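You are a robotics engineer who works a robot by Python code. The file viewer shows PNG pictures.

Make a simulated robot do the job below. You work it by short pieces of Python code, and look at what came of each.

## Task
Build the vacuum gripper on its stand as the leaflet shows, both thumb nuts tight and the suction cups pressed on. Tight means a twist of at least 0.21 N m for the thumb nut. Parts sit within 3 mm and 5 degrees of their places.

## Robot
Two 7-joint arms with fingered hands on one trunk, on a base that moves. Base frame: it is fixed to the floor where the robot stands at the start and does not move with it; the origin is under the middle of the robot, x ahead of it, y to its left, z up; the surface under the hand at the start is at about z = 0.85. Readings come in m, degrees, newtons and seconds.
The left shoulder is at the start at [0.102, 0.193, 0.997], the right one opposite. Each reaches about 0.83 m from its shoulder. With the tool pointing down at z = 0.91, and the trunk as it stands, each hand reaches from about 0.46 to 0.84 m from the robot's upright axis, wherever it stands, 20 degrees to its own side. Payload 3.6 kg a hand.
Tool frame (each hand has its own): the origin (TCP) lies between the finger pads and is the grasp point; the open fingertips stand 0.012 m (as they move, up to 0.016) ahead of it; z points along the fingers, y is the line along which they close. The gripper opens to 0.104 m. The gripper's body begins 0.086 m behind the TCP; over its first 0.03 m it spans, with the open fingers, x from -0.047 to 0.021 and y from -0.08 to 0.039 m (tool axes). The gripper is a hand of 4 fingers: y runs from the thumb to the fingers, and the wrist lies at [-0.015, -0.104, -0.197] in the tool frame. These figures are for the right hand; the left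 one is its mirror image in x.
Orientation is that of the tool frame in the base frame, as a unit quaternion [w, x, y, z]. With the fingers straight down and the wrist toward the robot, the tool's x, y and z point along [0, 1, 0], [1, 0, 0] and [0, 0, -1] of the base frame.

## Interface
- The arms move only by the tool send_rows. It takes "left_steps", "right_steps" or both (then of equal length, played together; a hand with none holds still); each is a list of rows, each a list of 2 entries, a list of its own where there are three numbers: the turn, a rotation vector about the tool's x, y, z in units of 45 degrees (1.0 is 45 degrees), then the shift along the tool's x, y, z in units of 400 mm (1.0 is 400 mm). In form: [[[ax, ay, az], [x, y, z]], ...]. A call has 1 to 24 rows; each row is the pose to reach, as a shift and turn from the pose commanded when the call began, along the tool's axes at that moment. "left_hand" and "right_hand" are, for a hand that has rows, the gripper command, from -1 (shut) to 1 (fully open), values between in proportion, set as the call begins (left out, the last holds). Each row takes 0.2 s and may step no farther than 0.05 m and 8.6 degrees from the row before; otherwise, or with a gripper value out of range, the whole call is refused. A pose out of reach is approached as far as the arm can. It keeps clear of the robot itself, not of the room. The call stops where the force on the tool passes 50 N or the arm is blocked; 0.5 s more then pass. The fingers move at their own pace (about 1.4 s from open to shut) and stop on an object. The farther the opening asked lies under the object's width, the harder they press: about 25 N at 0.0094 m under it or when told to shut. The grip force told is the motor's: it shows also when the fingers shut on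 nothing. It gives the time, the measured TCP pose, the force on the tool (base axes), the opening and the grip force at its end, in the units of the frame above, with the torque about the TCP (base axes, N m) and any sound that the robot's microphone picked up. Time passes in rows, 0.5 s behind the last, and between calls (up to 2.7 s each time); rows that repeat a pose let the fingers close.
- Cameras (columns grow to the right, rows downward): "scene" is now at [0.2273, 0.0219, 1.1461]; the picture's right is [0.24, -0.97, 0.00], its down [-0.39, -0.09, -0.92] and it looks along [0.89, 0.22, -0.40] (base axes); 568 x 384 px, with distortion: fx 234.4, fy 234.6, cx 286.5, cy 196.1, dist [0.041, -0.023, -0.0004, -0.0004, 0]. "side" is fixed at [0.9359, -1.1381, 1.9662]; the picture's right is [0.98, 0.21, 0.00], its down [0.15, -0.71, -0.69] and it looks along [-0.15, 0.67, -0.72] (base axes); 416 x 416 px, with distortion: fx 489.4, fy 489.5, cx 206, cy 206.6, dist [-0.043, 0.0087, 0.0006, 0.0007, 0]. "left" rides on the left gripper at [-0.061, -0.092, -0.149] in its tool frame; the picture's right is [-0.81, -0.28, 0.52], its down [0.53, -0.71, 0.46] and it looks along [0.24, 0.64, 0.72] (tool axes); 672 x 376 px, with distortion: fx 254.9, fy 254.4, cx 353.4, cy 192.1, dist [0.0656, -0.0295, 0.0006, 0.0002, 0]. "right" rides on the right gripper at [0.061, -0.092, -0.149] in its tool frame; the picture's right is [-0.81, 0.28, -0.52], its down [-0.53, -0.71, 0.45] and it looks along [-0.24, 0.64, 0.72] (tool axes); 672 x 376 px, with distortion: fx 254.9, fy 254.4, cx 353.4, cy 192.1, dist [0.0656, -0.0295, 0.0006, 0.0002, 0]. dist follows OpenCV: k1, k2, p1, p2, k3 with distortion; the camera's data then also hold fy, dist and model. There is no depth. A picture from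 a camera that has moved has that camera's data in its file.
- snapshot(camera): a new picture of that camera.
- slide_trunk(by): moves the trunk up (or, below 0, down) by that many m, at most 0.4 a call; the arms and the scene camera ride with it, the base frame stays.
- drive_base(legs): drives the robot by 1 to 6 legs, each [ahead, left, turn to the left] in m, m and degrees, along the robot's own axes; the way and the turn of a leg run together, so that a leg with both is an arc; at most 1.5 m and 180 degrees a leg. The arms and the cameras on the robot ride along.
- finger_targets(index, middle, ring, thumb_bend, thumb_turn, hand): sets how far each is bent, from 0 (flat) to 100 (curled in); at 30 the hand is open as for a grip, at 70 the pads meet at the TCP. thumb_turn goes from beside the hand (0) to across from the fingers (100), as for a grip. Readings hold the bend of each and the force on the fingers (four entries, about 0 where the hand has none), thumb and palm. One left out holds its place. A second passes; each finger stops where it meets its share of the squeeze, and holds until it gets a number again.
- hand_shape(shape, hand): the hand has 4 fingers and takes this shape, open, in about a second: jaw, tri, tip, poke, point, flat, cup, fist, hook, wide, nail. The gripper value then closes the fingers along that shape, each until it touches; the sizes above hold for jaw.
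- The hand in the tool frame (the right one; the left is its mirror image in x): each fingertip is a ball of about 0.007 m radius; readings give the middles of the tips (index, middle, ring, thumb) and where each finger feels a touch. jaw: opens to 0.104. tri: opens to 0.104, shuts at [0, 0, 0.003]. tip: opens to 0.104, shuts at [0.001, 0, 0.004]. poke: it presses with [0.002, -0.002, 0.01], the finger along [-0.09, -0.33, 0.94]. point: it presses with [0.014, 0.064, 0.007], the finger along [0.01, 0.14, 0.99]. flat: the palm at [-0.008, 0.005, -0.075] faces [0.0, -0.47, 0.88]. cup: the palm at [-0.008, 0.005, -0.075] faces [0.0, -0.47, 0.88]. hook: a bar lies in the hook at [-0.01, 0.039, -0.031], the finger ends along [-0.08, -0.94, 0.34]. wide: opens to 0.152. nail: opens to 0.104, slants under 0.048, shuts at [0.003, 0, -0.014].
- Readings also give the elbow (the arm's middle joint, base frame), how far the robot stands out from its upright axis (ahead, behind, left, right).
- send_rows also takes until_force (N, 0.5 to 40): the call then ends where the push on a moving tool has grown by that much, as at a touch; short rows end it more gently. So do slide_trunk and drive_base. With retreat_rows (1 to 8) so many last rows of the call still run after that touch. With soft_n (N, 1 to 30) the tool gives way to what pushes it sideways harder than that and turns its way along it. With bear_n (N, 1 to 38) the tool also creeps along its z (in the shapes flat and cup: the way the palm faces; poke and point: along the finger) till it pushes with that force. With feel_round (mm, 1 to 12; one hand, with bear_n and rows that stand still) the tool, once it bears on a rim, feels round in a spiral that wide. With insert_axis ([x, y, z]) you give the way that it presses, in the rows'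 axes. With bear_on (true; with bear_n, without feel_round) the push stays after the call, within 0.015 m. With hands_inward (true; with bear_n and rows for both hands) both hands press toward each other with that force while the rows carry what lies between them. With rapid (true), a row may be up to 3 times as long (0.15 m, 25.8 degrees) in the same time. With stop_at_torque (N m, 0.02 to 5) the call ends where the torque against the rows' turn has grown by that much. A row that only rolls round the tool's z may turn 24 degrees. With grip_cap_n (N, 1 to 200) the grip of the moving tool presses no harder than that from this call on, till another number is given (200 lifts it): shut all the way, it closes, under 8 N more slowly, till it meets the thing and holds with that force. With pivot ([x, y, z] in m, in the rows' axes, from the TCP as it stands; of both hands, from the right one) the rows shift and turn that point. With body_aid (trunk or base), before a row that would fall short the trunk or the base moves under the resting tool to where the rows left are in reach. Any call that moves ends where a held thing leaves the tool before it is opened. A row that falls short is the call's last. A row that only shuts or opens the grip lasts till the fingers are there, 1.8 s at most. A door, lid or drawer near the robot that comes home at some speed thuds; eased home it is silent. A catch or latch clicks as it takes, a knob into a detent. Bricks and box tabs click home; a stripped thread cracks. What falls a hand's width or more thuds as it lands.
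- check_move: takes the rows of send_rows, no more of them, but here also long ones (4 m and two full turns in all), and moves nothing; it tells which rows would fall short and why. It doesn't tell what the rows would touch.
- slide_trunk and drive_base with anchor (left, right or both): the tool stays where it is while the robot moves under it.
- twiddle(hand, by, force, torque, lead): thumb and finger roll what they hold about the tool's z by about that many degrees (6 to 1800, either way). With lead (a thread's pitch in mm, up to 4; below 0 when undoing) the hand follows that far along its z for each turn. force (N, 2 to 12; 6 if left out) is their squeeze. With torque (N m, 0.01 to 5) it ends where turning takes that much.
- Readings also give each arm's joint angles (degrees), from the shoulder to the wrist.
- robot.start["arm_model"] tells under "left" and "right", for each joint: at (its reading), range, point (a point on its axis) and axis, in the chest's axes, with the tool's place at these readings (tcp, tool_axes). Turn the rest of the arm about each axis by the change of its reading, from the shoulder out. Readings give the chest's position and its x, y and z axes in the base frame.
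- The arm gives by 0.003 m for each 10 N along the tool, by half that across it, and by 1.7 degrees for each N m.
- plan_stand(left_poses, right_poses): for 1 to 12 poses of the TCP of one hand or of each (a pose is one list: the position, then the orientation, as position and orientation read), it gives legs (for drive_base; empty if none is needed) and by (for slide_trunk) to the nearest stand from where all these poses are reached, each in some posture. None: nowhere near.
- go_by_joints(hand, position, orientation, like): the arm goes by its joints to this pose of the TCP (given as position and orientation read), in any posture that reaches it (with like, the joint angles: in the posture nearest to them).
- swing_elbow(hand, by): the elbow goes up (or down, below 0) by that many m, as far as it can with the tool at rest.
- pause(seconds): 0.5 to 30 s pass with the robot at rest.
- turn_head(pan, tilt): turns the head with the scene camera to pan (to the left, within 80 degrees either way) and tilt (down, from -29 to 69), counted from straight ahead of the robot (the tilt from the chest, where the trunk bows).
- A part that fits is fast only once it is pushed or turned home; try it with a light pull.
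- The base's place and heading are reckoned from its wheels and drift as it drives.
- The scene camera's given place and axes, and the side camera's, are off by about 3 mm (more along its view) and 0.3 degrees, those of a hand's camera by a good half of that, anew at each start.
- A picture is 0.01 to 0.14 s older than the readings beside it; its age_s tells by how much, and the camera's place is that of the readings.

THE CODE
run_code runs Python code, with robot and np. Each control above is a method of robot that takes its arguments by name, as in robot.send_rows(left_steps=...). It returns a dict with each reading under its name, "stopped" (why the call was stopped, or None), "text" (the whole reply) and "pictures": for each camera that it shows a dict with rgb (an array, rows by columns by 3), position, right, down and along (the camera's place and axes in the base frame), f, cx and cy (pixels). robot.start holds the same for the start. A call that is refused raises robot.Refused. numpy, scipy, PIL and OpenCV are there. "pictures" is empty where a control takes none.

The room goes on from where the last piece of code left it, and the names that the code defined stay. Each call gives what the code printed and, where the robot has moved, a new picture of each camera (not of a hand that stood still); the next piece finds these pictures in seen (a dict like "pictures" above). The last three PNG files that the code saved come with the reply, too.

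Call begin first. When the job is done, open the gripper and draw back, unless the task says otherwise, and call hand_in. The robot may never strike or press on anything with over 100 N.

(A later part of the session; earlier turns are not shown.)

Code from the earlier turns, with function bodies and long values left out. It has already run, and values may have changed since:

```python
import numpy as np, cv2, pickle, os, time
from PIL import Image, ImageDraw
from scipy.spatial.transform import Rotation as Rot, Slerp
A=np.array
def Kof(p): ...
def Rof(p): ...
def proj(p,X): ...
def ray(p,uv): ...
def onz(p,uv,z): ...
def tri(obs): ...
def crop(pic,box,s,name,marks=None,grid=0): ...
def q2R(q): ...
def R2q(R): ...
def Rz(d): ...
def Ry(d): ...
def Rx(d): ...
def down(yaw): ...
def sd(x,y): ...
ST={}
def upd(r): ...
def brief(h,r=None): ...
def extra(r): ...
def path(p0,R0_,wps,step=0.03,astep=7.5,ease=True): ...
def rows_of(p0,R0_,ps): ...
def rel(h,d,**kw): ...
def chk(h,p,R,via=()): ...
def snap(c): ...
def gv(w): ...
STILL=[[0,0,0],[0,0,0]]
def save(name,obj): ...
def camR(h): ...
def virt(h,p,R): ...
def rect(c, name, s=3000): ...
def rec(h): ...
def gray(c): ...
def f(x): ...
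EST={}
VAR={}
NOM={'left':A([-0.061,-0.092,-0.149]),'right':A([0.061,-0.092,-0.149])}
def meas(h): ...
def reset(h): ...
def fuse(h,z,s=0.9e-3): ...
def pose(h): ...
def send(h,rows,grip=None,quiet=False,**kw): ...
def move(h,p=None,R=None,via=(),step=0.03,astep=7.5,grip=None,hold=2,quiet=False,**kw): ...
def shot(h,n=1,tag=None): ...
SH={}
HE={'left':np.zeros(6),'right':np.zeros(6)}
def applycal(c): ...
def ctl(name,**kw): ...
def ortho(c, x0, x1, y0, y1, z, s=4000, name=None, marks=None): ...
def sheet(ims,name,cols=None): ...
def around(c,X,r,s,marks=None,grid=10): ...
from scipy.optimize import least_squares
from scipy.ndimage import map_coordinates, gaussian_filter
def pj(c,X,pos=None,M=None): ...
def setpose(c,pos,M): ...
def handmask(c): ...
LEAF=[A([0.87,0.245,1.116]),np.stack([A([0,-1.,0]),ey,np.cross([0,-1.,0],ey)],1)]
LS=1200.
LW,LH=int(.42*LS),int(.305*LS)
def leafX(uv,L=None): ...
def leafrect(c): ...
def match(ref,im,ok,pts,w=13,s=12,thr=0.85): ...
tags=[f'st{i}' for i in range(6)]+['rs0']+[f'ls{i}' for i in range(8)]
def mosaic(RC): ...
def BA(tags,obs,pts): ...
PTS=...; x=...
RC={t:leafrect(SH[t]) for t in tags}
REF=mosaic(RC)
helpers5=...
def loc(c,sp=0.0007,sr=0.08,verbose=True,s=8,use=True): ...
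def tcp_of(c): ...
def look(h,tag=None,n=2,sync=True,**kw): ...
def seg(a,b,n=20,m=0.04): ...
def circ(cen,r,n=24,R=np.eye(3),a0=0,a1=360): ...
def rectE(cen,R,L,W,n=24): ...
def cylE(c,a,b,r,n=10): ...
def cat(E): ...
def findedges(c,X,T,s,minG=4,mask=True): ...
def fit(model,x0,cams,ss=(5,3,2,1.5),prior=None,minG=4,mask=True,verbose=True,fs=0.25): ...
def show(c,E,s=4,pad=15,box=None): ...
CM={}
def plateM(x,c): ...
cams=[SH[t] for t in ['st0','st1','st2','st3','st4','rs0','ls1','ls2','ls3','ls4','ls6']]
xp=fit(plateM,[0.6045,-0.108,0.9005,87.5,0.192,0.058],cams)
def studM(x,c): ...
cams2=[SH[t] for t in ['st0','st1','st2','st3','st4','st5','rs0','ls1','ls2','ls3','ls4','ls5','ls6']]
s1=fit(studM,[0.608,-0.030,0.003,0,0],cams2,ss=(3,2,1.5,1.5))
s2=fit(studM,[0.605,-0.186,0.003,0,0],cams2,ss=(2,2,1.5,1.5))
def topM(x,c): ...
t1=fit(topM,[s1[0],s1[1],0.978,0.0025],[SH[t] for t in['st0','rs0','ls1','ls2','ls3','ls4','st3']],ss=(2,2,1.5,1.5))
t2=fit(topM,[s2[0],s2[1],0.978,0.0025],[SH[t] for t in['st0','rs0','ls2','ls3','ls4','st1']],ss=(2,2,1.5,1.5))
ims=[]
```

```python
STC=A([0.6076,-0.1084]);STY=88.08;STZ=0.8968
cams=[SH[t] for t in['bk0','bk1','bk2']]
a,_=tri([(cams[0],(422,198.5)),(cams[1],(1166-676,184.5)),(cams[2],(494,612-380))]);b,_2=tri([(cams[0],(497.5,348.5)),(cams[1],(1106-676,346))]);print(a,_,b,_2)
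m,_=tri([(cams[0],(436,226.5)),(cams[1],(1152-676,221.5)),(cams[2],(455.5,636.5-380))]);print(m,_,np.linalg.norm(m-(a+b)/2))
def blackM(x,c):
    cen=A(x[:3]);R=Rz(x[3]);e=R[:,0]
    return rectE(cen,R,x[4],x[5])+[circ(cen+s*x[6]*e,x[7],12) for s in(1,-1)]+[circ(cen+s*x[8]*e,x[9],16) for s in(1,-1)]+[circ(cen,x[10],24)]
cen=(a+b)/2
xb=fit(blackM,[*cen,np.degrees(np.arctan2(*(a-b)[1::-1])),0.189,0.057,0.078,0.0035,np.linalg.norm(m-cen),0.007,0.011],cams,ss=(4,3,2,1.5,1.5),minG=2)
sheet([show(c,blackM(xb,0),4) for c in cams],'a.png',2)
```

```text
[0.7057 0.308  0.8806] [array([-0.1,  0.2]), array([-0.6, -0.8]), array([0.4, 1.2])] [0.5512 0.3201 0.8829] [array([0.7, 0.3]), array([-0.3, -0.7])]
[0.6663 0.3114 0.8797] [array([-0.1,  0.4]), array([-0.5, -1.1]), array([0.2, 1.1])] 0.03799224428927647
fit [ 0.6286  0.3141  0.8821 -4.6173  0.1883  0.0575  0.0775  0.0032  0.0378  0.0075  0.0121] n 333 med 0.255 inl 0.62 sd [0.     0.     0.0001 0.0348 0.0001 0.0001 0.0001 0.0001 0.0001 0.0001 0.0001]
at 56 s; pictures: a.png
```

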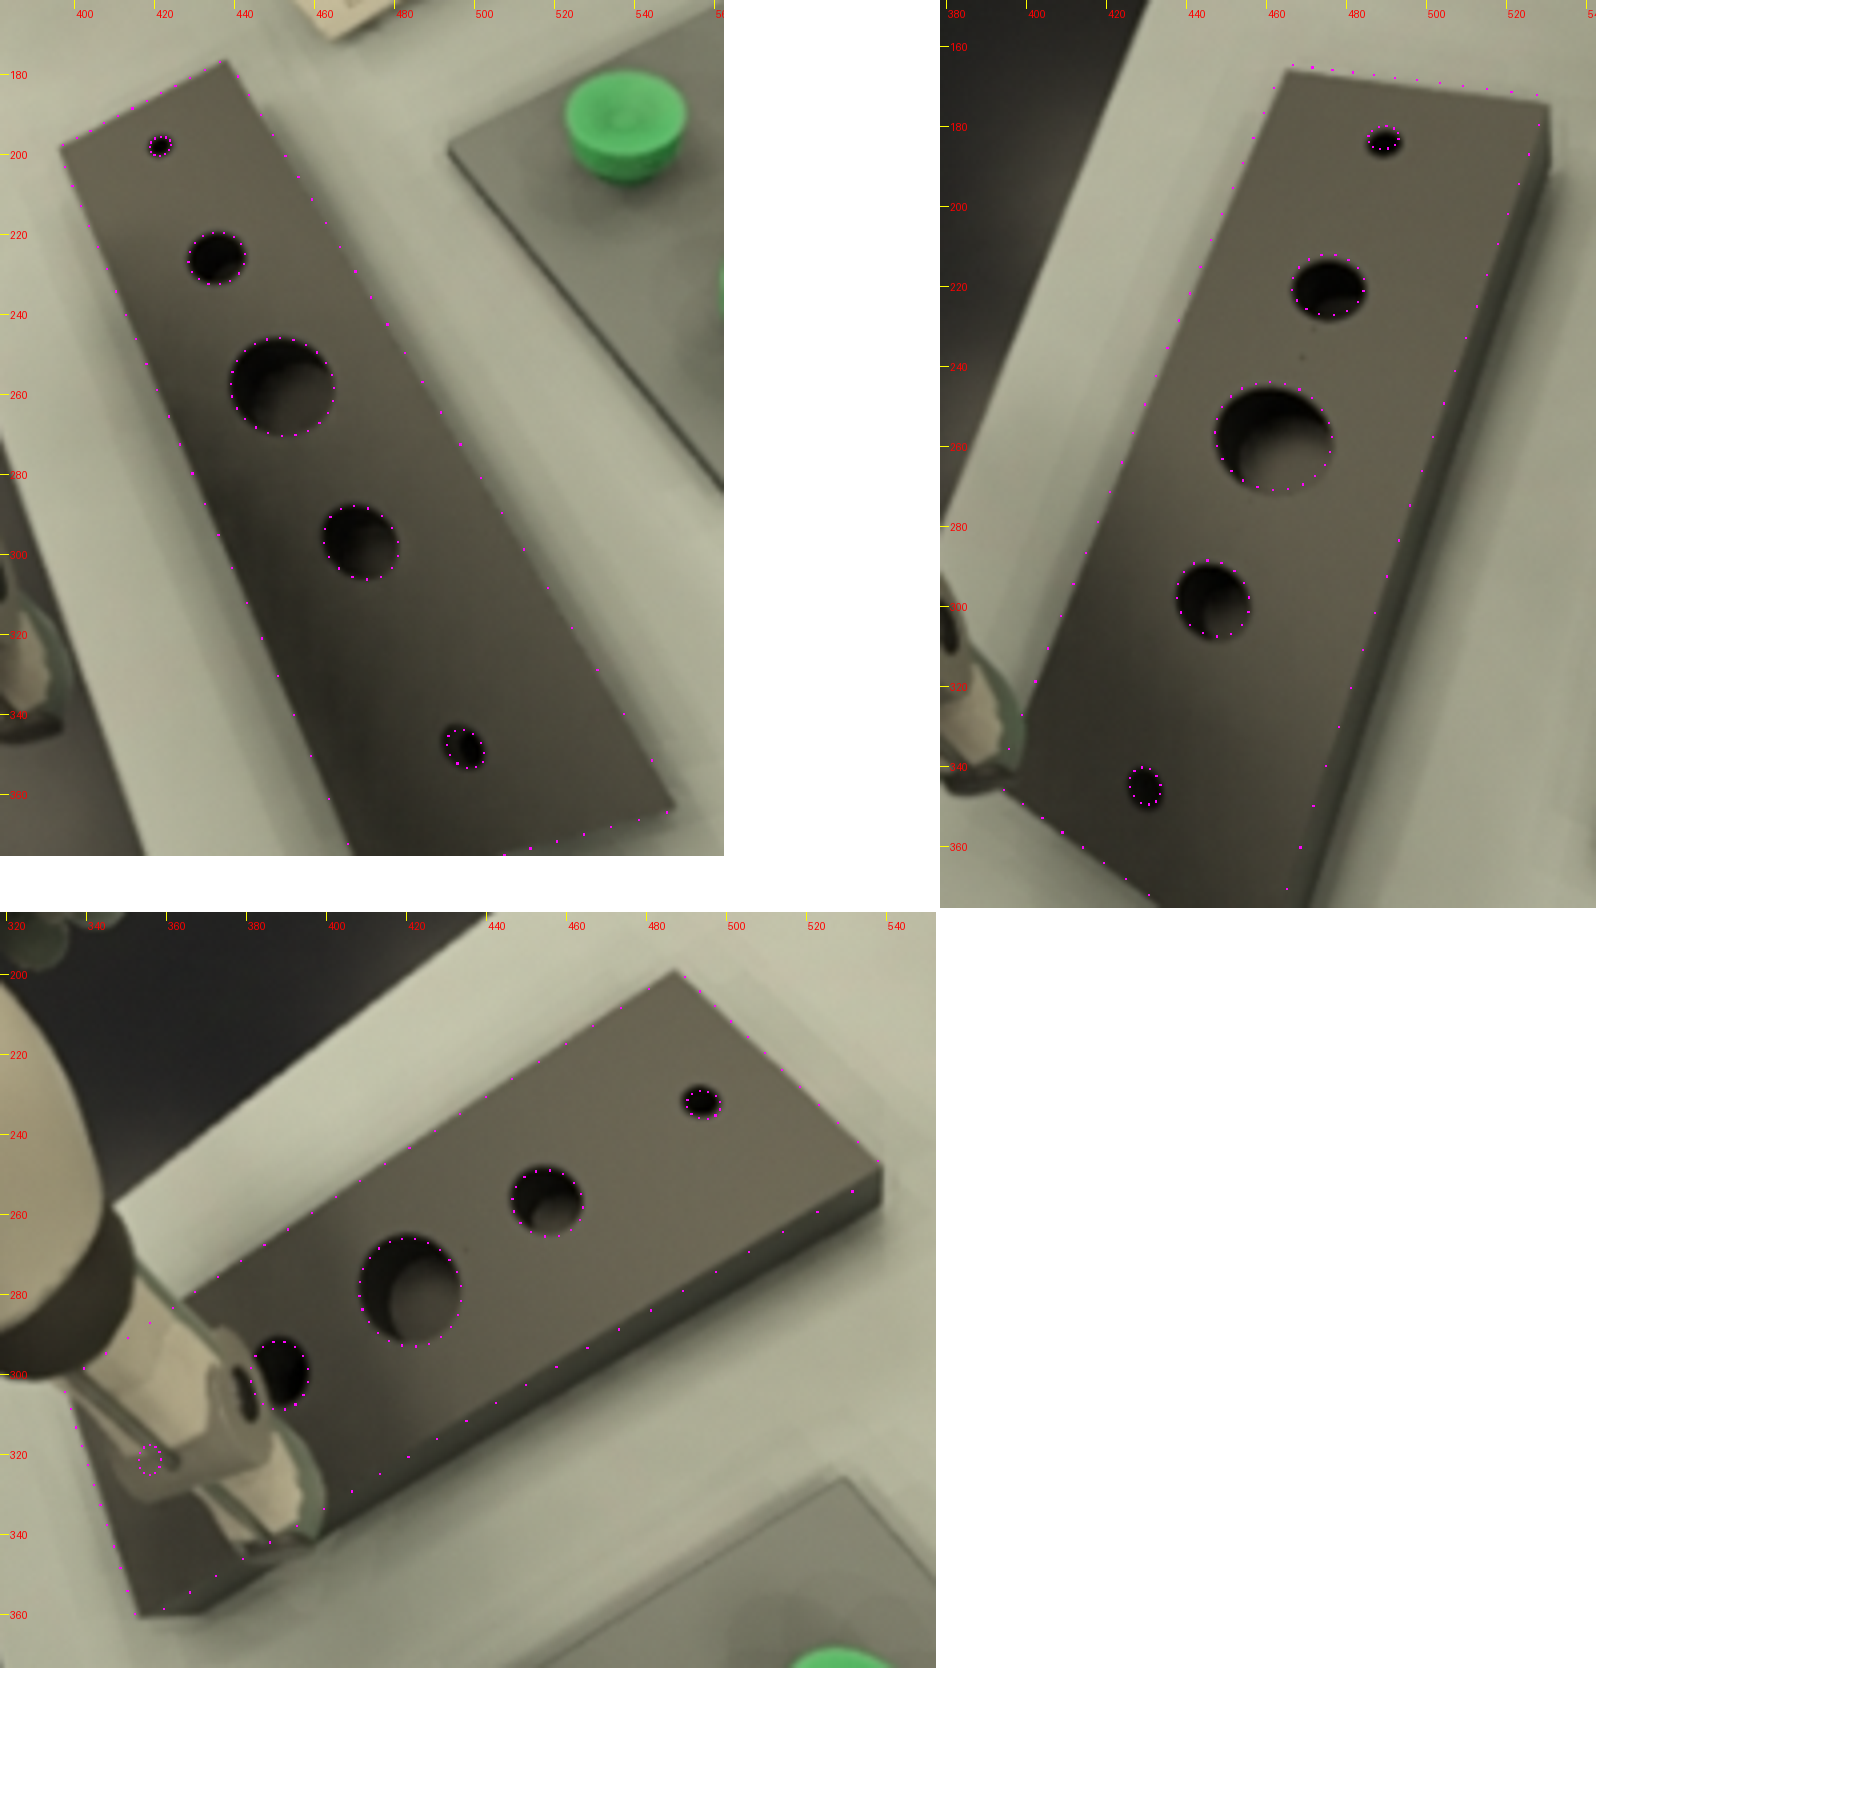

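```python
Rg=down(90+xb[3]); pg=A([xb[0],xb[1],0.869])-0.003*Rg[:,0]
move('left',pg+[0,0,0.05],Rg,grip=gv(0.084))
move('left',pg,Rg,step=0.01,until_force=5)
print(ST['left_fingertips'])
c=shot('left',2,'bk3')
crop(c,(250,100,672,376),3,'a.png',marks=pj(c,cat(blackM(xb,0))[0]),grid=20)
```

```text
l t=57.7 p=[0.632  0.3143 0.9191] yaw=85.0 tilt=0.4 F=[0.1, 0.2, 0.2] T=[0.0, 0.0, 0.0] w=0.0847 gf=0.1
   >> left joints allow a turn about the tool's z of: [170.0, -40.0]
l t=60.2 p=[0.6318 0.3137 0.8689] yaw=85.4 tilt=0.2 F=[0.8, 0.2, -0.3] T=[0.0, 0.01, -0.01] w=0.0842 gf=0.0
   >> left joints allow a turn about the tool's z of: [180.0, -50.0]
[[-0.006, 0.0478, 0.0039], [0.0105, 0.0491, 0.0038], [0.0266, 0.0492, 0.0], [-0.0001, -0.0497, 0.0032]]
at 60 s; pictures: scene, left, side, a.png
```

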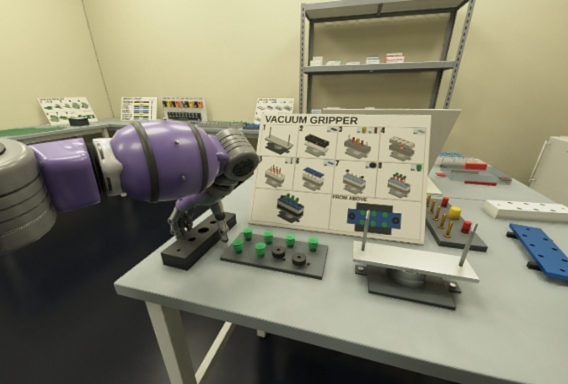

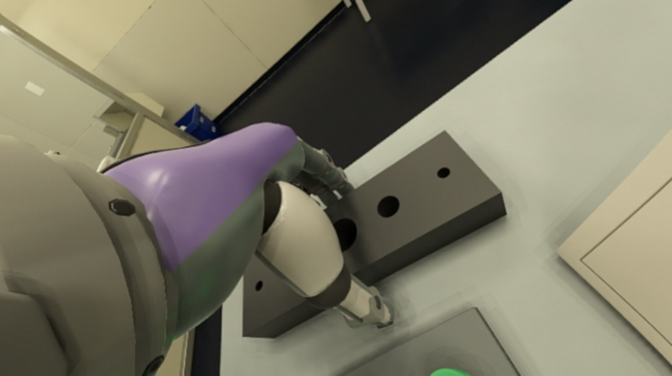

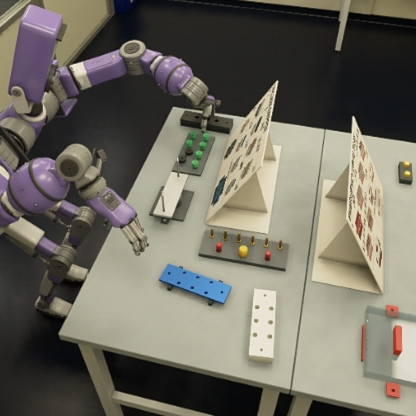

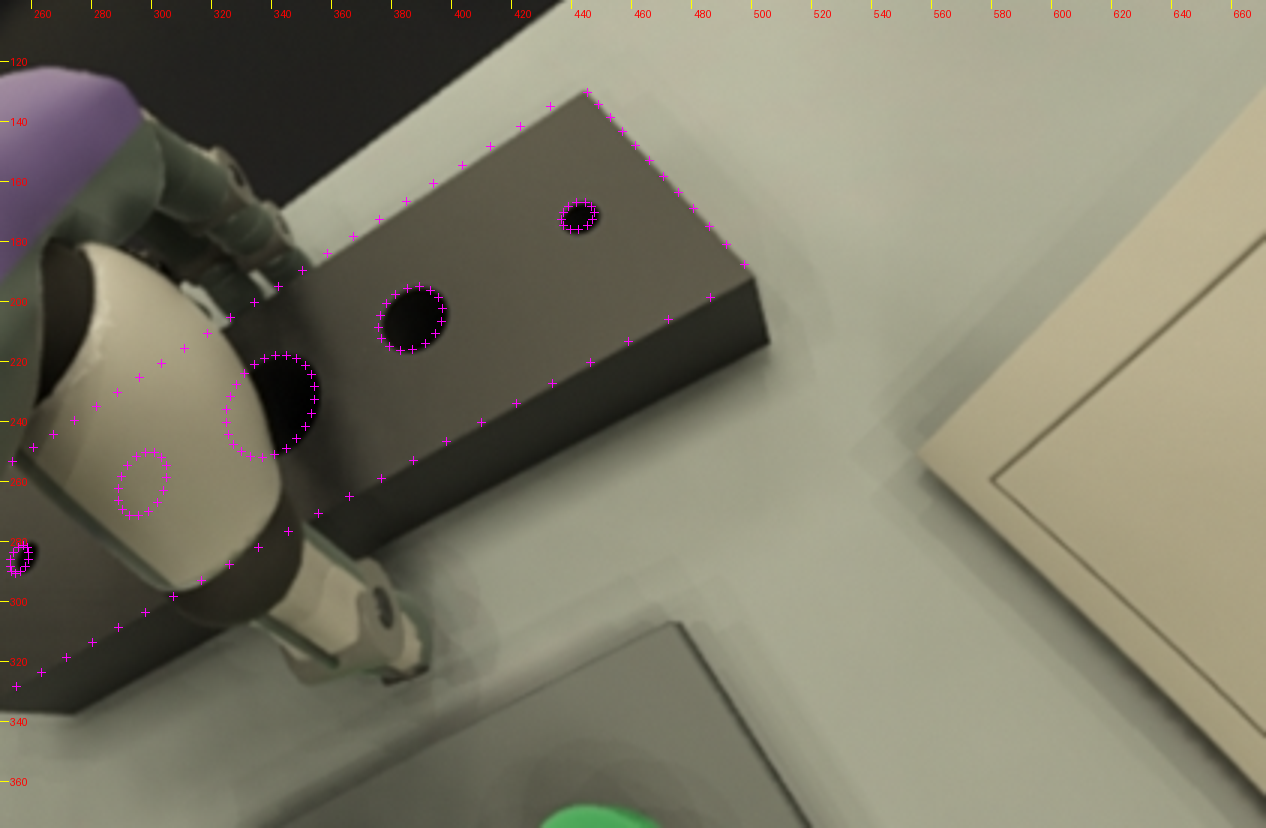

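```python
def hinfo(h):
    print('  tips',ST[h+'_fingertips'],'ff',ST[h+'_finger forces'],'bend',ST[h+'_bend'])
send('left',[STILL]*8,grip=-1); hinfo('left')
c1=shot('left',2,'bk4')
rel('left',[0,0,0.02],step=0.005); hinfo('left')
ctl('pause',seconds=1); brief('left')
c=shot('left',2,'bk5')
sheet([crop(k,(220,100,560,376),3,None,grid=20) for k in(c1,c)],'a.png',1)
```

```text
l t=63.0 p=[0.6314 0.3139 0.8688] yaw=85.3 tilt=0.1 F=[-0.3, 0.6, 0.0] T=[-0.05, -0.01, -0.1] w=0.0482 gf=24.9
   >> left joints allow a turn about the tool's z of: [180.0, -50.0]
  tips [[-0.0051, 0.0325, 0.0032], [0.0108, 0.0336, 0.0037], [0.0274, 0.0341, 0.0], [0.0001, -0.0343, 0.0024]] ff [13.1, 7.3, 3.0, 0.0, 22.9, 0.0] bend [50.0, 50.0, 50.0, 55.0, 100.0]
l t=64.4 p=[0.6315 0.314  0.8887] yaw=85.4 tilt=0.2 F=[0.5, 0.0, -4.2] T=[0.02, -0.01, -0.01] w=0.0475 gf=25.4
   >> left joints allow a turn about the tool's z of: [170.0, -40.0]
  tips [[-0.0051, 0.0325, 0.0032], [0.0114, 0.0328, 0.0038], [0.0281, 0.0331, 0.0003], [-0.0012, -0.0338, 0.0033]] ff [13.3, 7.4, 2.9, 0.1, 23.6, 0.1] bend [50.0, 50.0, 50.0, 55.0, 100.0]
l t=65.4 p=[0.6315 0.314  0.8887] yaw=85.5 tilt=0.3 F=[0.8, 0.4, -3.8] T=[-0.04, -0.03, 0.0] w=0.0474 gf=24.8
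at 65 s; pictures: scene, left, side, a.png
```

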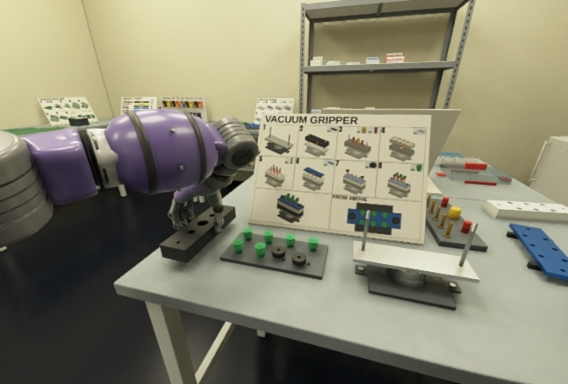

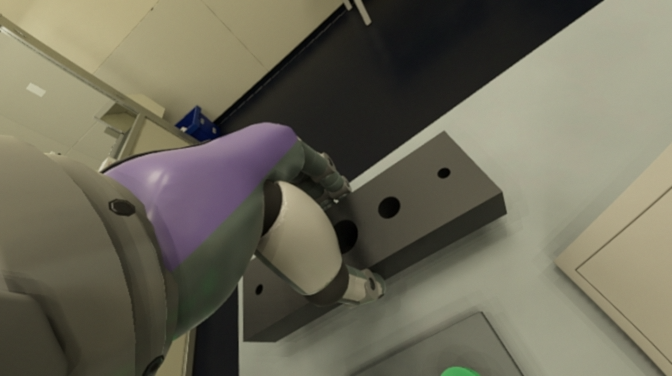

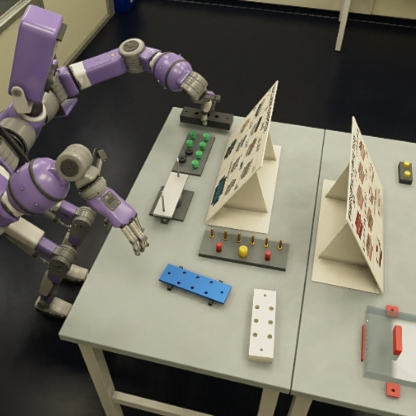

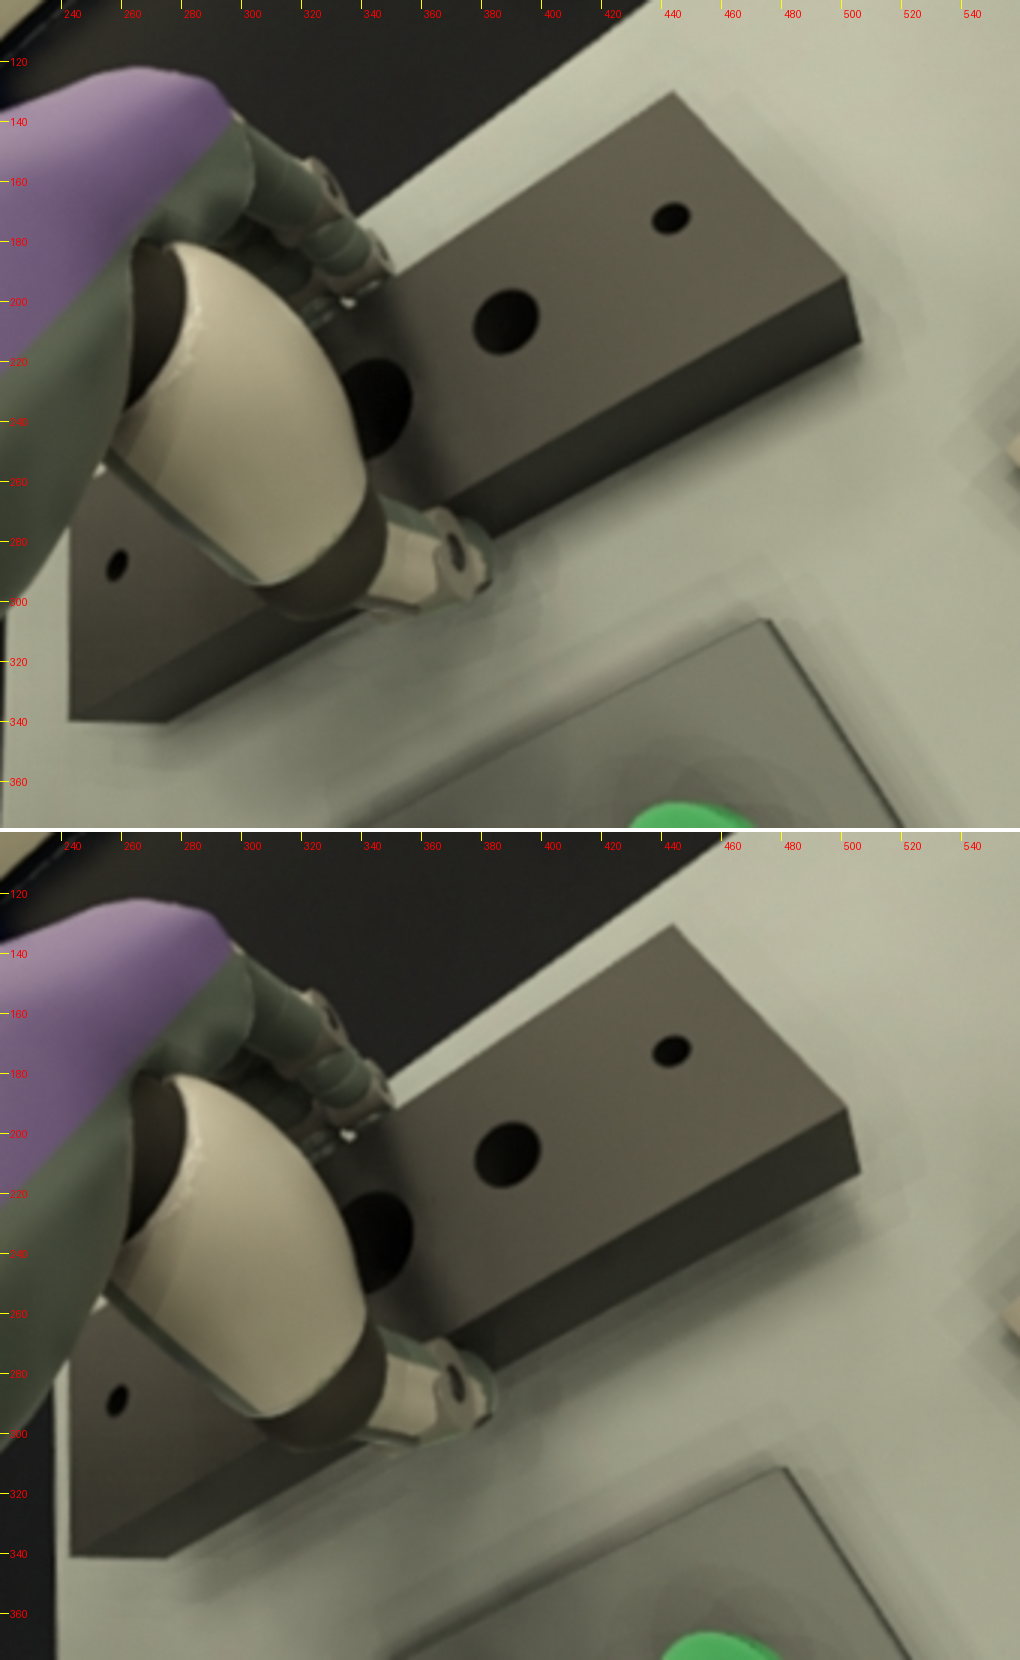

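```python
helpers6 = r'''
def boxE(c,cen,R,L,W,H,n=24,top=True):
    # cen = middle of the top face
    E=[];cc=A(cen)-R[:,2]*H/2; hs=A([L,W,H])/2; v=R.T@(c['position']-cc)
    for ax in range(3):
        o=[i for i in range(3) if i!=ax]
        for s0 in(1,-1):
            for s1 in(1,-1):
                if not(v[o[0]]*s0>hs[o[0]] or v[o[1]]*s1>hs[o[1]]): continue
                a=np.zeros(3);a[o[0]]=s0*hs[o[0]];a[o[1]]=s1*hs[o[1]];b=a.copy();a[ax]=-hs[ax];b[ax]=hs[ax]
                E.append(seg(cc+R@a,cc+R@b,[n,n//2,n//4][ax],[.03,.08,.15][ax]))
    return E
def R6(x): return Rx(x[4])@Ry(x[5])@Rz(x[3])
def mkmask(c,polys,base=False):
    m=handmask(c) if base else np.full(c['rgb'].shape[:2],255,np.uint8)
    for p in polys: cv2.fillPoly(m,[A(p).astype(np.int32)],0)
    c['mask']=m; return c
'''
open('helpers6.py','w').write(helpers6); exec(helpers6)
HP_L50=[[0,130],[100,160],[170,138],[250,118],[295,120],[325,148],[352,175],[355,198],[335,210],[345,250],[352,268],[372,264],[390,285],[386,302],[345,312],[305,310],[250,258],[225,310],[175,345],[165,376],[0,376]]
def blk(x,c,dims):
    L,W,H,s,r1,a,r2,r3=dims; cen=A(x[:3]);R=R6(x);e=R[:,0]
    return boxE(c,cen,R,L,W,H)+[circ(cen+k*s*e,r1,12,R) for k in(1,-1)]+[circ(cen+k*a*e,r2,16,R) for k in(1,-1)]+[circ(cen,r3,24,R)]
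c=mkmask(SH['bk5'],[HP_L50])
xx=fit(lambda x,c:blk(x,c,[x[6],x[7],x[8],0.0779,x[9],x[10],x[11],x[12]]),[0.6286,0.3135,0.902,-4.6,0,0,0.189,0.057,0.032,0.0034,0.038,0.0075,0.012],[c],ss=(4,3,2,1.5,1.5),minG=2)
BD=[xx[6],xx[7],xx[8],0.0779,*xx[9:]]
p,R=c['tcp']; INH=(R.T@(xx[:3]-p),R.T@R6(xx)); print(INH)
show(c,blk(xx,c,BD),4).save('a.png')
Rt=down(STY-90)
chk('left',[STC[0],STC[1],1.02],Rt,via=[([0.63,0.314,1.03],R),([0.6,0.2,1.03],Rt)])
```

```text
fit [ 0.6288  0.312   0.9012 -3.3885  0.6465  0.5127  0.1891  0.0568  0.0291  0.0036  0.0387  0.0076  0.0132] n 110 med 0.076 inl 0.96 sd [0.0001 0.0002 0.0003 0.0822 0.2641 0.1701 0.0002 0.0002 0.0004 0.0001 0.0001 0.0001 0.0002]
(array([ 0.0025, -0.0021, -0.0127]), array([[-0.9998,  0.0189, -0.0116],
       [ 0.019 ,  0.9998, -0.0065],
       [ 0.0115, -0.0067, -0.9999]]))
every row is in reach
left fingertips at the last pose, as now bent (base frame): [[0.641, -0.114, 1.017], [0.642, -0.098, 1.017], [0.642, -0.081, 1.021], [0.575, -0.107, 1.018]]
at 65 s; pictures: scene, side, a.png
```

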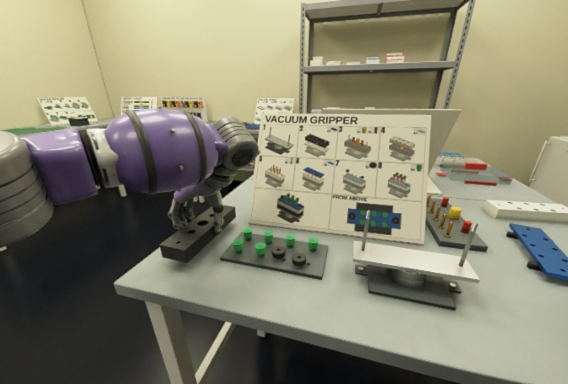

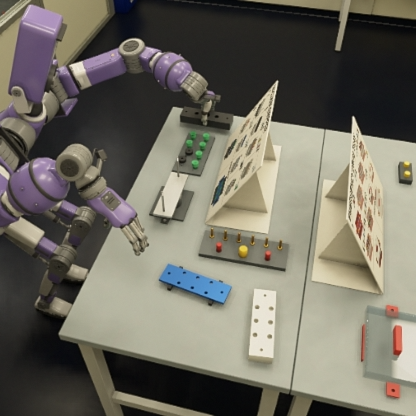

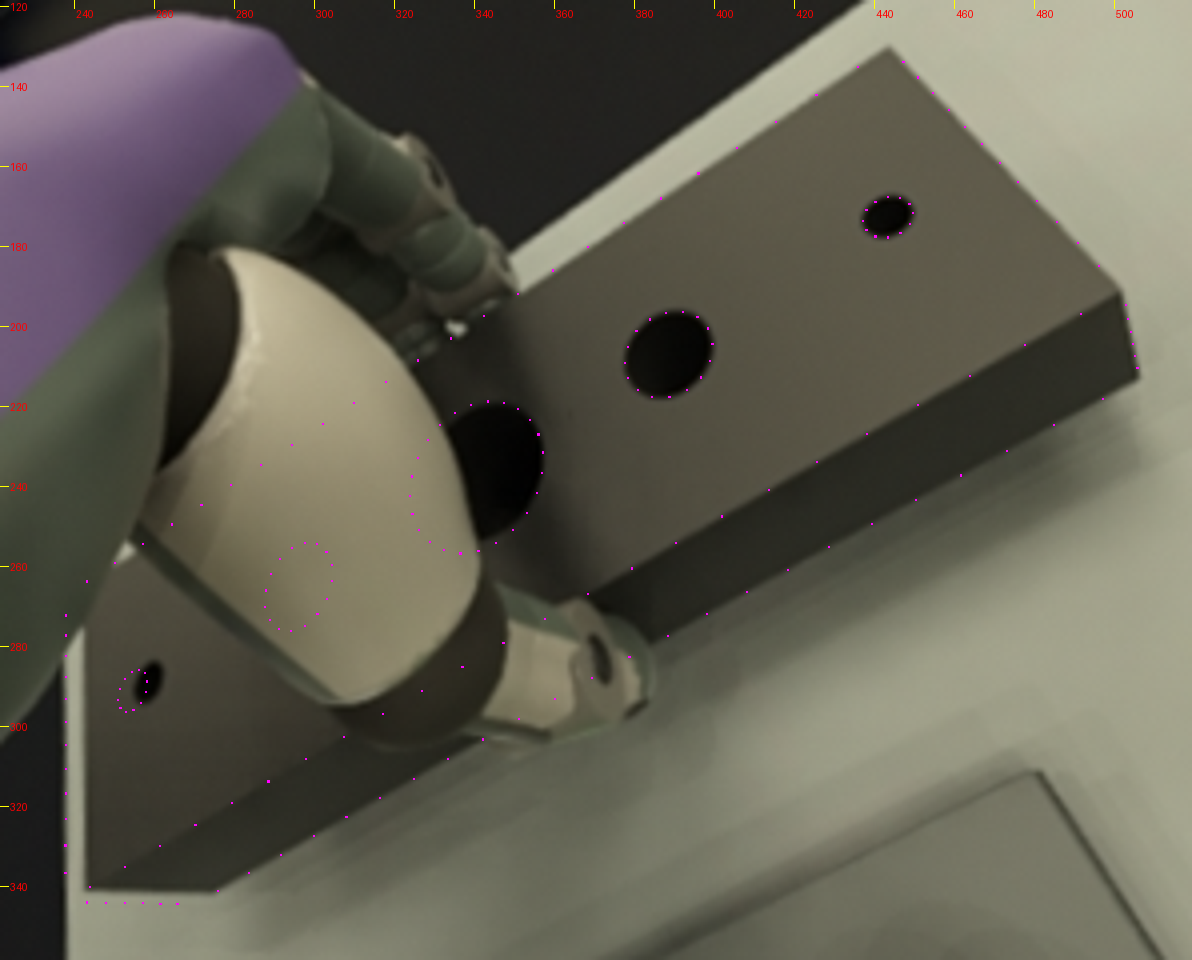

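```python
xx=fit(lambda x,c:blk(x,c,[x[6],x[7],x[8],0.0779,x[9],x[10],x[11],x[12]]),[0.6295,0.3125,0.9005,-3.6,0,0,0.189,0.057,0.030,0.0034,0.038,0.0075,0.012],[c],ss=(3,2,1.5,1.5,1.5),minG=2)
BD=[xx[6],xx[7],xx[8],0.0779,*xx[9:]]
p,R=c['tcp']; INH=(R.T@(xx[:3]-p),R.T@R6(xx)); print(INH)
im1=show(c,blk(xx,c,BD),3)
def tool_for(cen,Rb,INH):
    R=Rb@INH[1].T; return A(cen)-R@INH[0],R
Rb=Rz(STY-180)
pt,Rt=tool_for([STC[0],STC[1],0.979+0.03+0.012],Rb,INH); print(pt)
move('left',[0.63,0.314,1.02],R,step=0.02)
move('left',pt,Rt,via=[([0.61,0.2,1.03],Rt),(pt+[0,0,0.015],Rt)],step=0.02,astep=5)
c2=look('left','bk6')
im1.save('a.png')
```

```text
Traceback (most recent call last):
  File "code21", line 2, in <module>
    xx=fit(lambda x,c:blk(x,c,[x[6],x[7],x[8],0.0779,x[9],x[10],x[11],x[12]]),[0.6295,0.3125,0.9005,-3.6,0,0,0.189,0.057,0.030,0.0034,0.038,0.0075,0.012],[c],ss=(3,2,1.5,1.5,1.5),minG=2)
ValueError: operands could not be broadcast together with shapes (224,2) (188,2)
at 65 s; pictures: none, as the robot has not moved
```

```python
helpers7 = r'''
def boxE(c,cen,R,L,W,H,n=24,key='box',mg=0.004):
    E=[];cc=A(cen)-R[:,2]*H/2; hs=A([L,W,H])/2; v=R.T@(c['position']-cc)
    vis={(i,s):v[i]*s>hs[i]+mg for i in range(3) for s in(1,-1)}
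    if '_fz' in c: vis=c['_fz'].setdefault(key,vis)
    for ax in range(3):
        o=[i for i in range(3) if i!=ax]
        for s0 in(1,-1):
            for s1 in(1,-1):
                if not(vis[o[0],s0] or vis[o[1],s1]): continue
                a=np.zeros(3);a[o[0]]=s0*hs[o[0]];a[o[1]]=s1*hs[o[1]];b=a.copy();a[ax]=-hs[ax];b[ax]=hs[ax]
                E.append(seg(cc+R@a,cc+R@b,[n,n//2,n//4][ax],[.03,.08,.15][ax]))
    return E
def fit(model,x0,cams,ss=(5,3,2,1.5),prior=None,minG=4,mask=True,verbose=True,fs=0.25):
    x=A(x0,float); x00=x.copy()
    for s in ss:
        for c in cams: c['_fz']={}
        ob=[findedges(c,*cat(model(x,c)),s,minG,mask) for c in cams]
        def f(x):
            r=[((pj(c,cat(model(x,c))[0])-o[0])*o[1]).sum(1)[o[2]] for c,o in zip(cams,ob)]
            if prior is not None: r.append(0.3*(x-x00)/A(prior))
            return np.concatenate(r)
        npri=len(x) if prior is not None else 0
        def rho(z):
            out=np.stack([np.log1p(z),1/(1+z),-1/(1+z)**2])
            if npri: out[0,-npri:]=z[-npri:];out[1,-npri:]=1;out[2,-npri:]=0
            return out
        sol=least_squares(f,x,loss=rho,f_scale=max(fs,s/5),x_scale='jac'); x=sol.x
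    for c in cams: c.pop('_fz',None)
    sd=np.sqrt(np.diag(np.linalg.pinv(sol.jac.T@sol.jac)))*0.25
    fit.q=(len(sol.fun),np.median(np.abs(sol.fun)),(np.abs(sol.fun)<0.5).mean()); fit.sd=sd
    if verbose: print('fit',[float(round(v,5)) for v in x],'n',len(sol.fun),'med',np.median(np.abs(sol.fun)).round(3),'inl',(np.abs(sol.fun)<0.5).mean().round(2),'sd',[float(round(v,5)) for v in sd])
    return x
def tool_for(cen,Rb,INH):
    R=Rb@INH[1].T; return A(cen)-R@INH[0],R
def x6(cen,R):
    a=Rot.from_matrix(R).as_euler('XYZ',degrees=True); return A([*cen,a[2],a[0],a[1]])
'''
open('helpers7.py','w').write(helpers7); exec(helpers7)
xx=fit(lambda x,c:blk(x,c,[x[6],x[7],x[8],0.0779,x[9],x[10],x[11],x[12]]),[0.6295,0.3125,0.9005,-3.6,0,0,0.189,0.057,0.030,0.0034,0.038,0.0075,0.012],[c],ss=(3,2,1.5,1.5,1.5),minG=2)
BD=[xx[6],xx[7],xx[8],0.0779,*xx[9:]]
p,R=c['tcp']; INH=(R.T@(xx[:3]-p),R.T@R6(xx)); print(INH)
show(c,blk(xx,c,BD),3).save('a.png')
```

```text
fit [0.62914, 0.31371, 0.89848, -3.67176, 0.57658, -0.15113, 0.1894, 0.05767, 0.02973, 0.00359, 0.038, 0.00772, 0.01228] n 129 med 0.057 inl 1.0 sd [7e-05, 0.00012, 0.00016, 0.05563, 0.14731, 0.10069, 0.00018, 0.00013, 0.00025, 5e-05, 0.00011, 5e-05, 9e-05]
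(array([ 0.0023, -0.0004, -0.01  ]), array([[-0.9999,  0.0139,  0.    ],
       [ 0.0139,  0.9999, -0.0062],
       [-0.0001, -0.0062, -1.    ]]))
at 65 s; pictures: a.png
```

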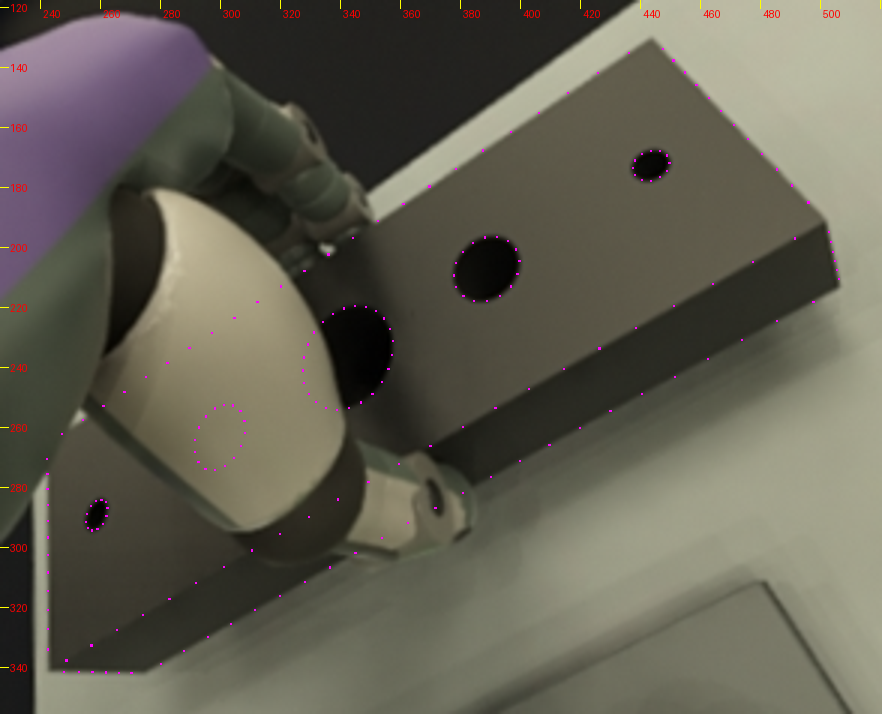

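```python
Rb=Rz(STY-180)
pt,Rt=tool_for([STC[0],STC[1],0.979+0.03+0.012],Rb,INH); print(pt)
move('left',[0.63,0.314,1.02],R,step=0.02)
move('left',pt,Rt,via=[([0.61,0.2,1.03],Rt),(pt+[0,0,0.015],Rt)],step=0.02,astep=5)
c=look('left','bk6'); mkmask(c,[HP_L50])
p,R=tcp_of(c)
xx=fit(lambda x,c:blk(x,c,BD),x6(p+R@INH[0],R@INH[1]),[c],ss=(3,2,1.5,1.5),minG=2)
show(c,blk(xx,c,BD)+studM(s1,c)+studM(s2,c),3).save('a.png')
```

```text
[ 0.6078 -0.1107  1.011 ]
l t=67.3 p=[0.6298 0.3144 1.0199] yaw=85.5 tilt=0.2 F=[0.6, -0.9, -4.7] T=[0.03, -0.03, -0.02] w=0.0473 gf=25.0
   >> left joints allow a turn about the tool's z of: [160.0, -30.0]
l t=75.2 p=[ 0.6092 -0.1114  1.0105] yaw=-2.4 tilt=0.3 F=[0.9, 0.4, -3.2] T=[-0.02, -0.03, 0.01] w=0.0471 gf=24.8
   >> left joints allow a turn about the tool's z of: [90.0, -40.0]
loc left 28 dp [ 0.04  0.35 -0.07] dr [-0.04  0.02  0.03] res 0.021 sd [0.21 0.26 0.37]
fit [0.6083, -0.10884, 1.0206, -91.87667, -0.04374, -0.3598] n 126 med 0.087 inl 0.98 sd [4e-05, 3e-05, 7e-05, 0.03443, 0.05488, 0.1009]
at 75 s; pictures: scene, left, side, a.png
```

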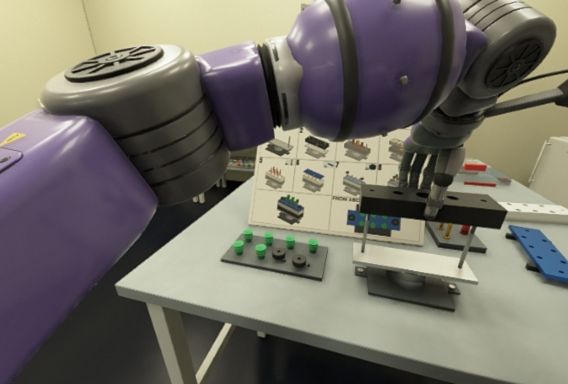

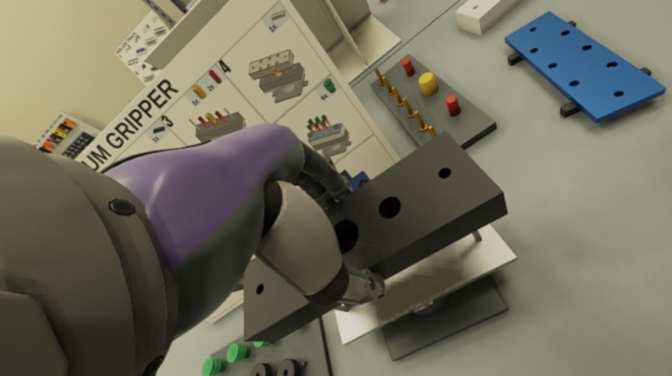

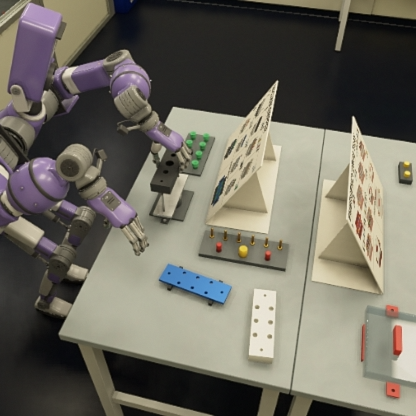

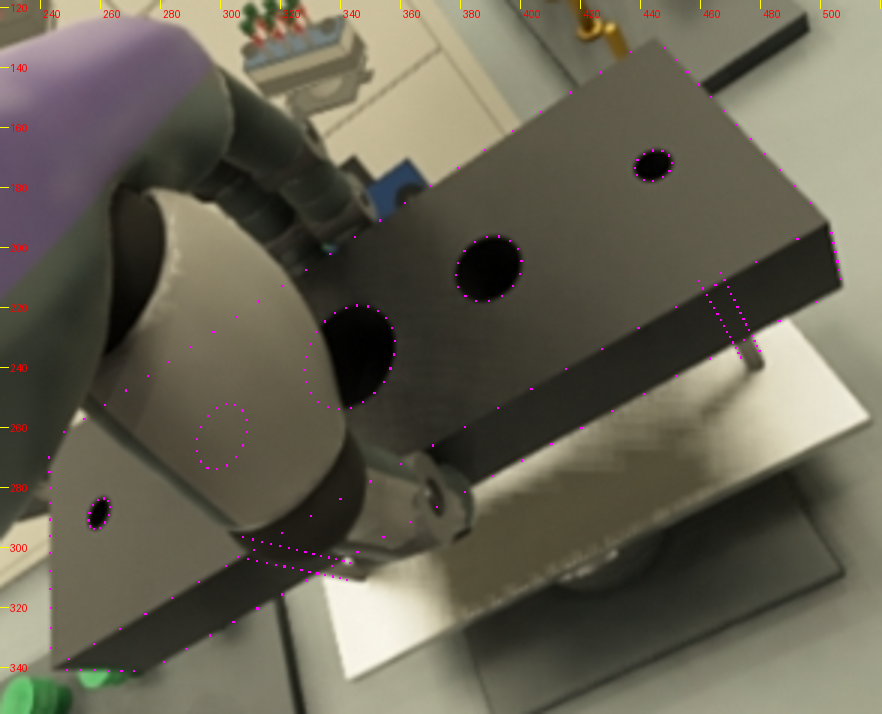

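```python
def servo(h,xm,cen,Rb,**kw):
    dR=Rb@R6(xm).T; p,R=pose(h)
    return move(h,A(cen)+dR@(p-xm[:3]),dR@R,**kw)
servo('left',xx,[*STC,0.979+0.03+0.004],Rb,step=0.004)
def meas_blk(h,tag,model,mask,ss=(3,2,1.5,1.5)):
    global INH
    c=look(h,tag); mkmask(c,[mask]); p,R=tcp_of(c)
    xx=fit(model,x6(p+R@INH[0],R@INH[1]),[c],ss=ss,minG=2); INH=(R.T@(xx[:3]-p),R.T@R6(xx)); return c,xx
c,xx=meas_blk('left','bk7',lambda x,c:blk(x,c,BD),HP_L50)
if np.linalg.norm(xx[:2]-STC)>0.0004:
    servo('left',xx,[*STC,0.979+0.03+0.004],Rb,step=0.004)
    c,xx=meas_blk('left','bk7',lambda x,c:blk(x,c,BD),HP_L50)
if np.linalg.norm(xx[:2]-STC)<0.0008:
    rel('left',[0,0,-0.014],step=0.001,until_force=3)
    c,xx=meas_blk('left','bk8',lambda x,c:blk(x,c,BD),HP_L50)
```

```text
l t=76.1 p=[ 0.6077 -0.1106  1.003 ] yaw=-2.8 tilt=0.8 F=[0.0, -0.2, -3.7] T=[-0.02, 0.04, 0.07] w=0.0471 gf=25.1
   >> left joints allow a turn about the tool's z of: [90.0, -40.0]
loc left 32 dp [0.67 0.15 0.21] dr [-0.07 -0.01 -0.01] res 0.03 sd [0.21 0.26 0.37]
fit [0.6083, -0.10795, 1.01337, -91.95053, -0.12412, 0.13276] n 127 med 0.083 inl 0.98 sd [4e-05, 3e-05, 7e-05, 0.03504, 0.05668, 0.09831]
l t=76.8 p=[ 0.6076 -0.1106  1.003 ] yaw=-2.8 tilt=0.8 F=[-0.4, 0.0, -3.4] T=[0.0, 0.01, 0.01] w=0.0471 gf=25.0
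   >> left joints allow a turn about the tool's z of: [90.0, -40.0]
loc left 32 dp [ 0.28 -0.95 -0.17] dr [-0.07  0.03 -0.06] res 0.025 sd [0.21 0.26 0.37]
fit [0.60789, -0.1092, 1.01297, -91.94616, -0.10678, 0.09899] n 127 med 0.07 inl 0.98 sd [4e-05, 3e-05, 7e-05, 0.03506, 0.0565, 0.09579]
at 77 s; pictures: scene, left, side
```

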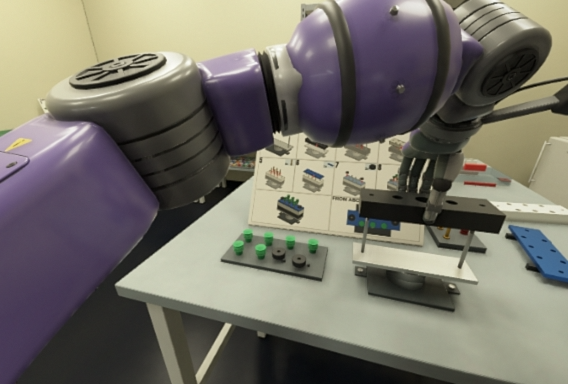

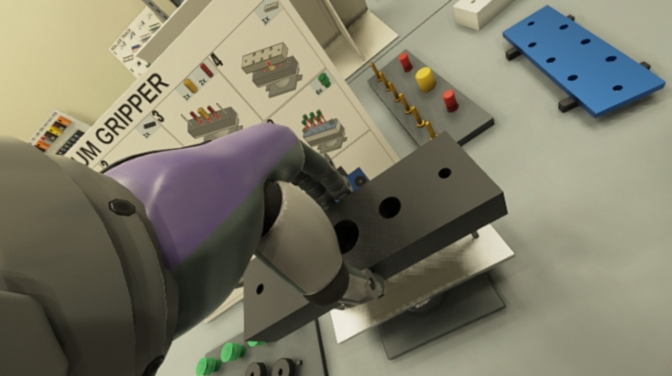

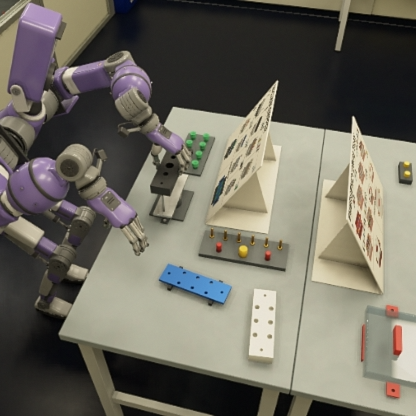

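```python
rel('left',[-0.0002,0.0005,-0.001],step=0.002)
rel('left',[0,0,-0.014],step=0.001,until_force=3)
c,xx=meas_blk('left','bk8',lambda x,c:blk(x,c,BD),HP_L50)
```

```text
l t=77.6 p=[ 0.6076 -0.1111  1.002 ] yaw=-2.8 tilt=0.8 F=[-0.2, 0.8, -3.0] T=[-0.02, 0.02, 0.02] w=0.0471 gf=25.1
   >> left joints allow a turn about the tool's z of: [90.0, -40.0]
l t=81.0 p=[ 0.6076 -0.1111  0.988 ] yaw=-2.8 tilt=0.8 F=[0.0, 0.5, -5.2] T=[-0.04, -0.01, 0.0] w=0.0471 gf=25.2
   >> left joints allow a turn about the tool's z of: [90.0, -50.0]
loc left 31 dp [-0.03  0.02  0.03] dr [0.02 0.02 0.  ] res 0.029 sd [0.21 0.25 0.37]
fit [0.60756, -0.10834, 0.99804, -92.04838, -0.53146, 0.20165] n 128 med 0.075 inl 0.97 sd [4e-05, 3e-05, 7e-05, 0.03545, 0.05737, 0.09612]
at 81 s; pictures: scene, left, side
```

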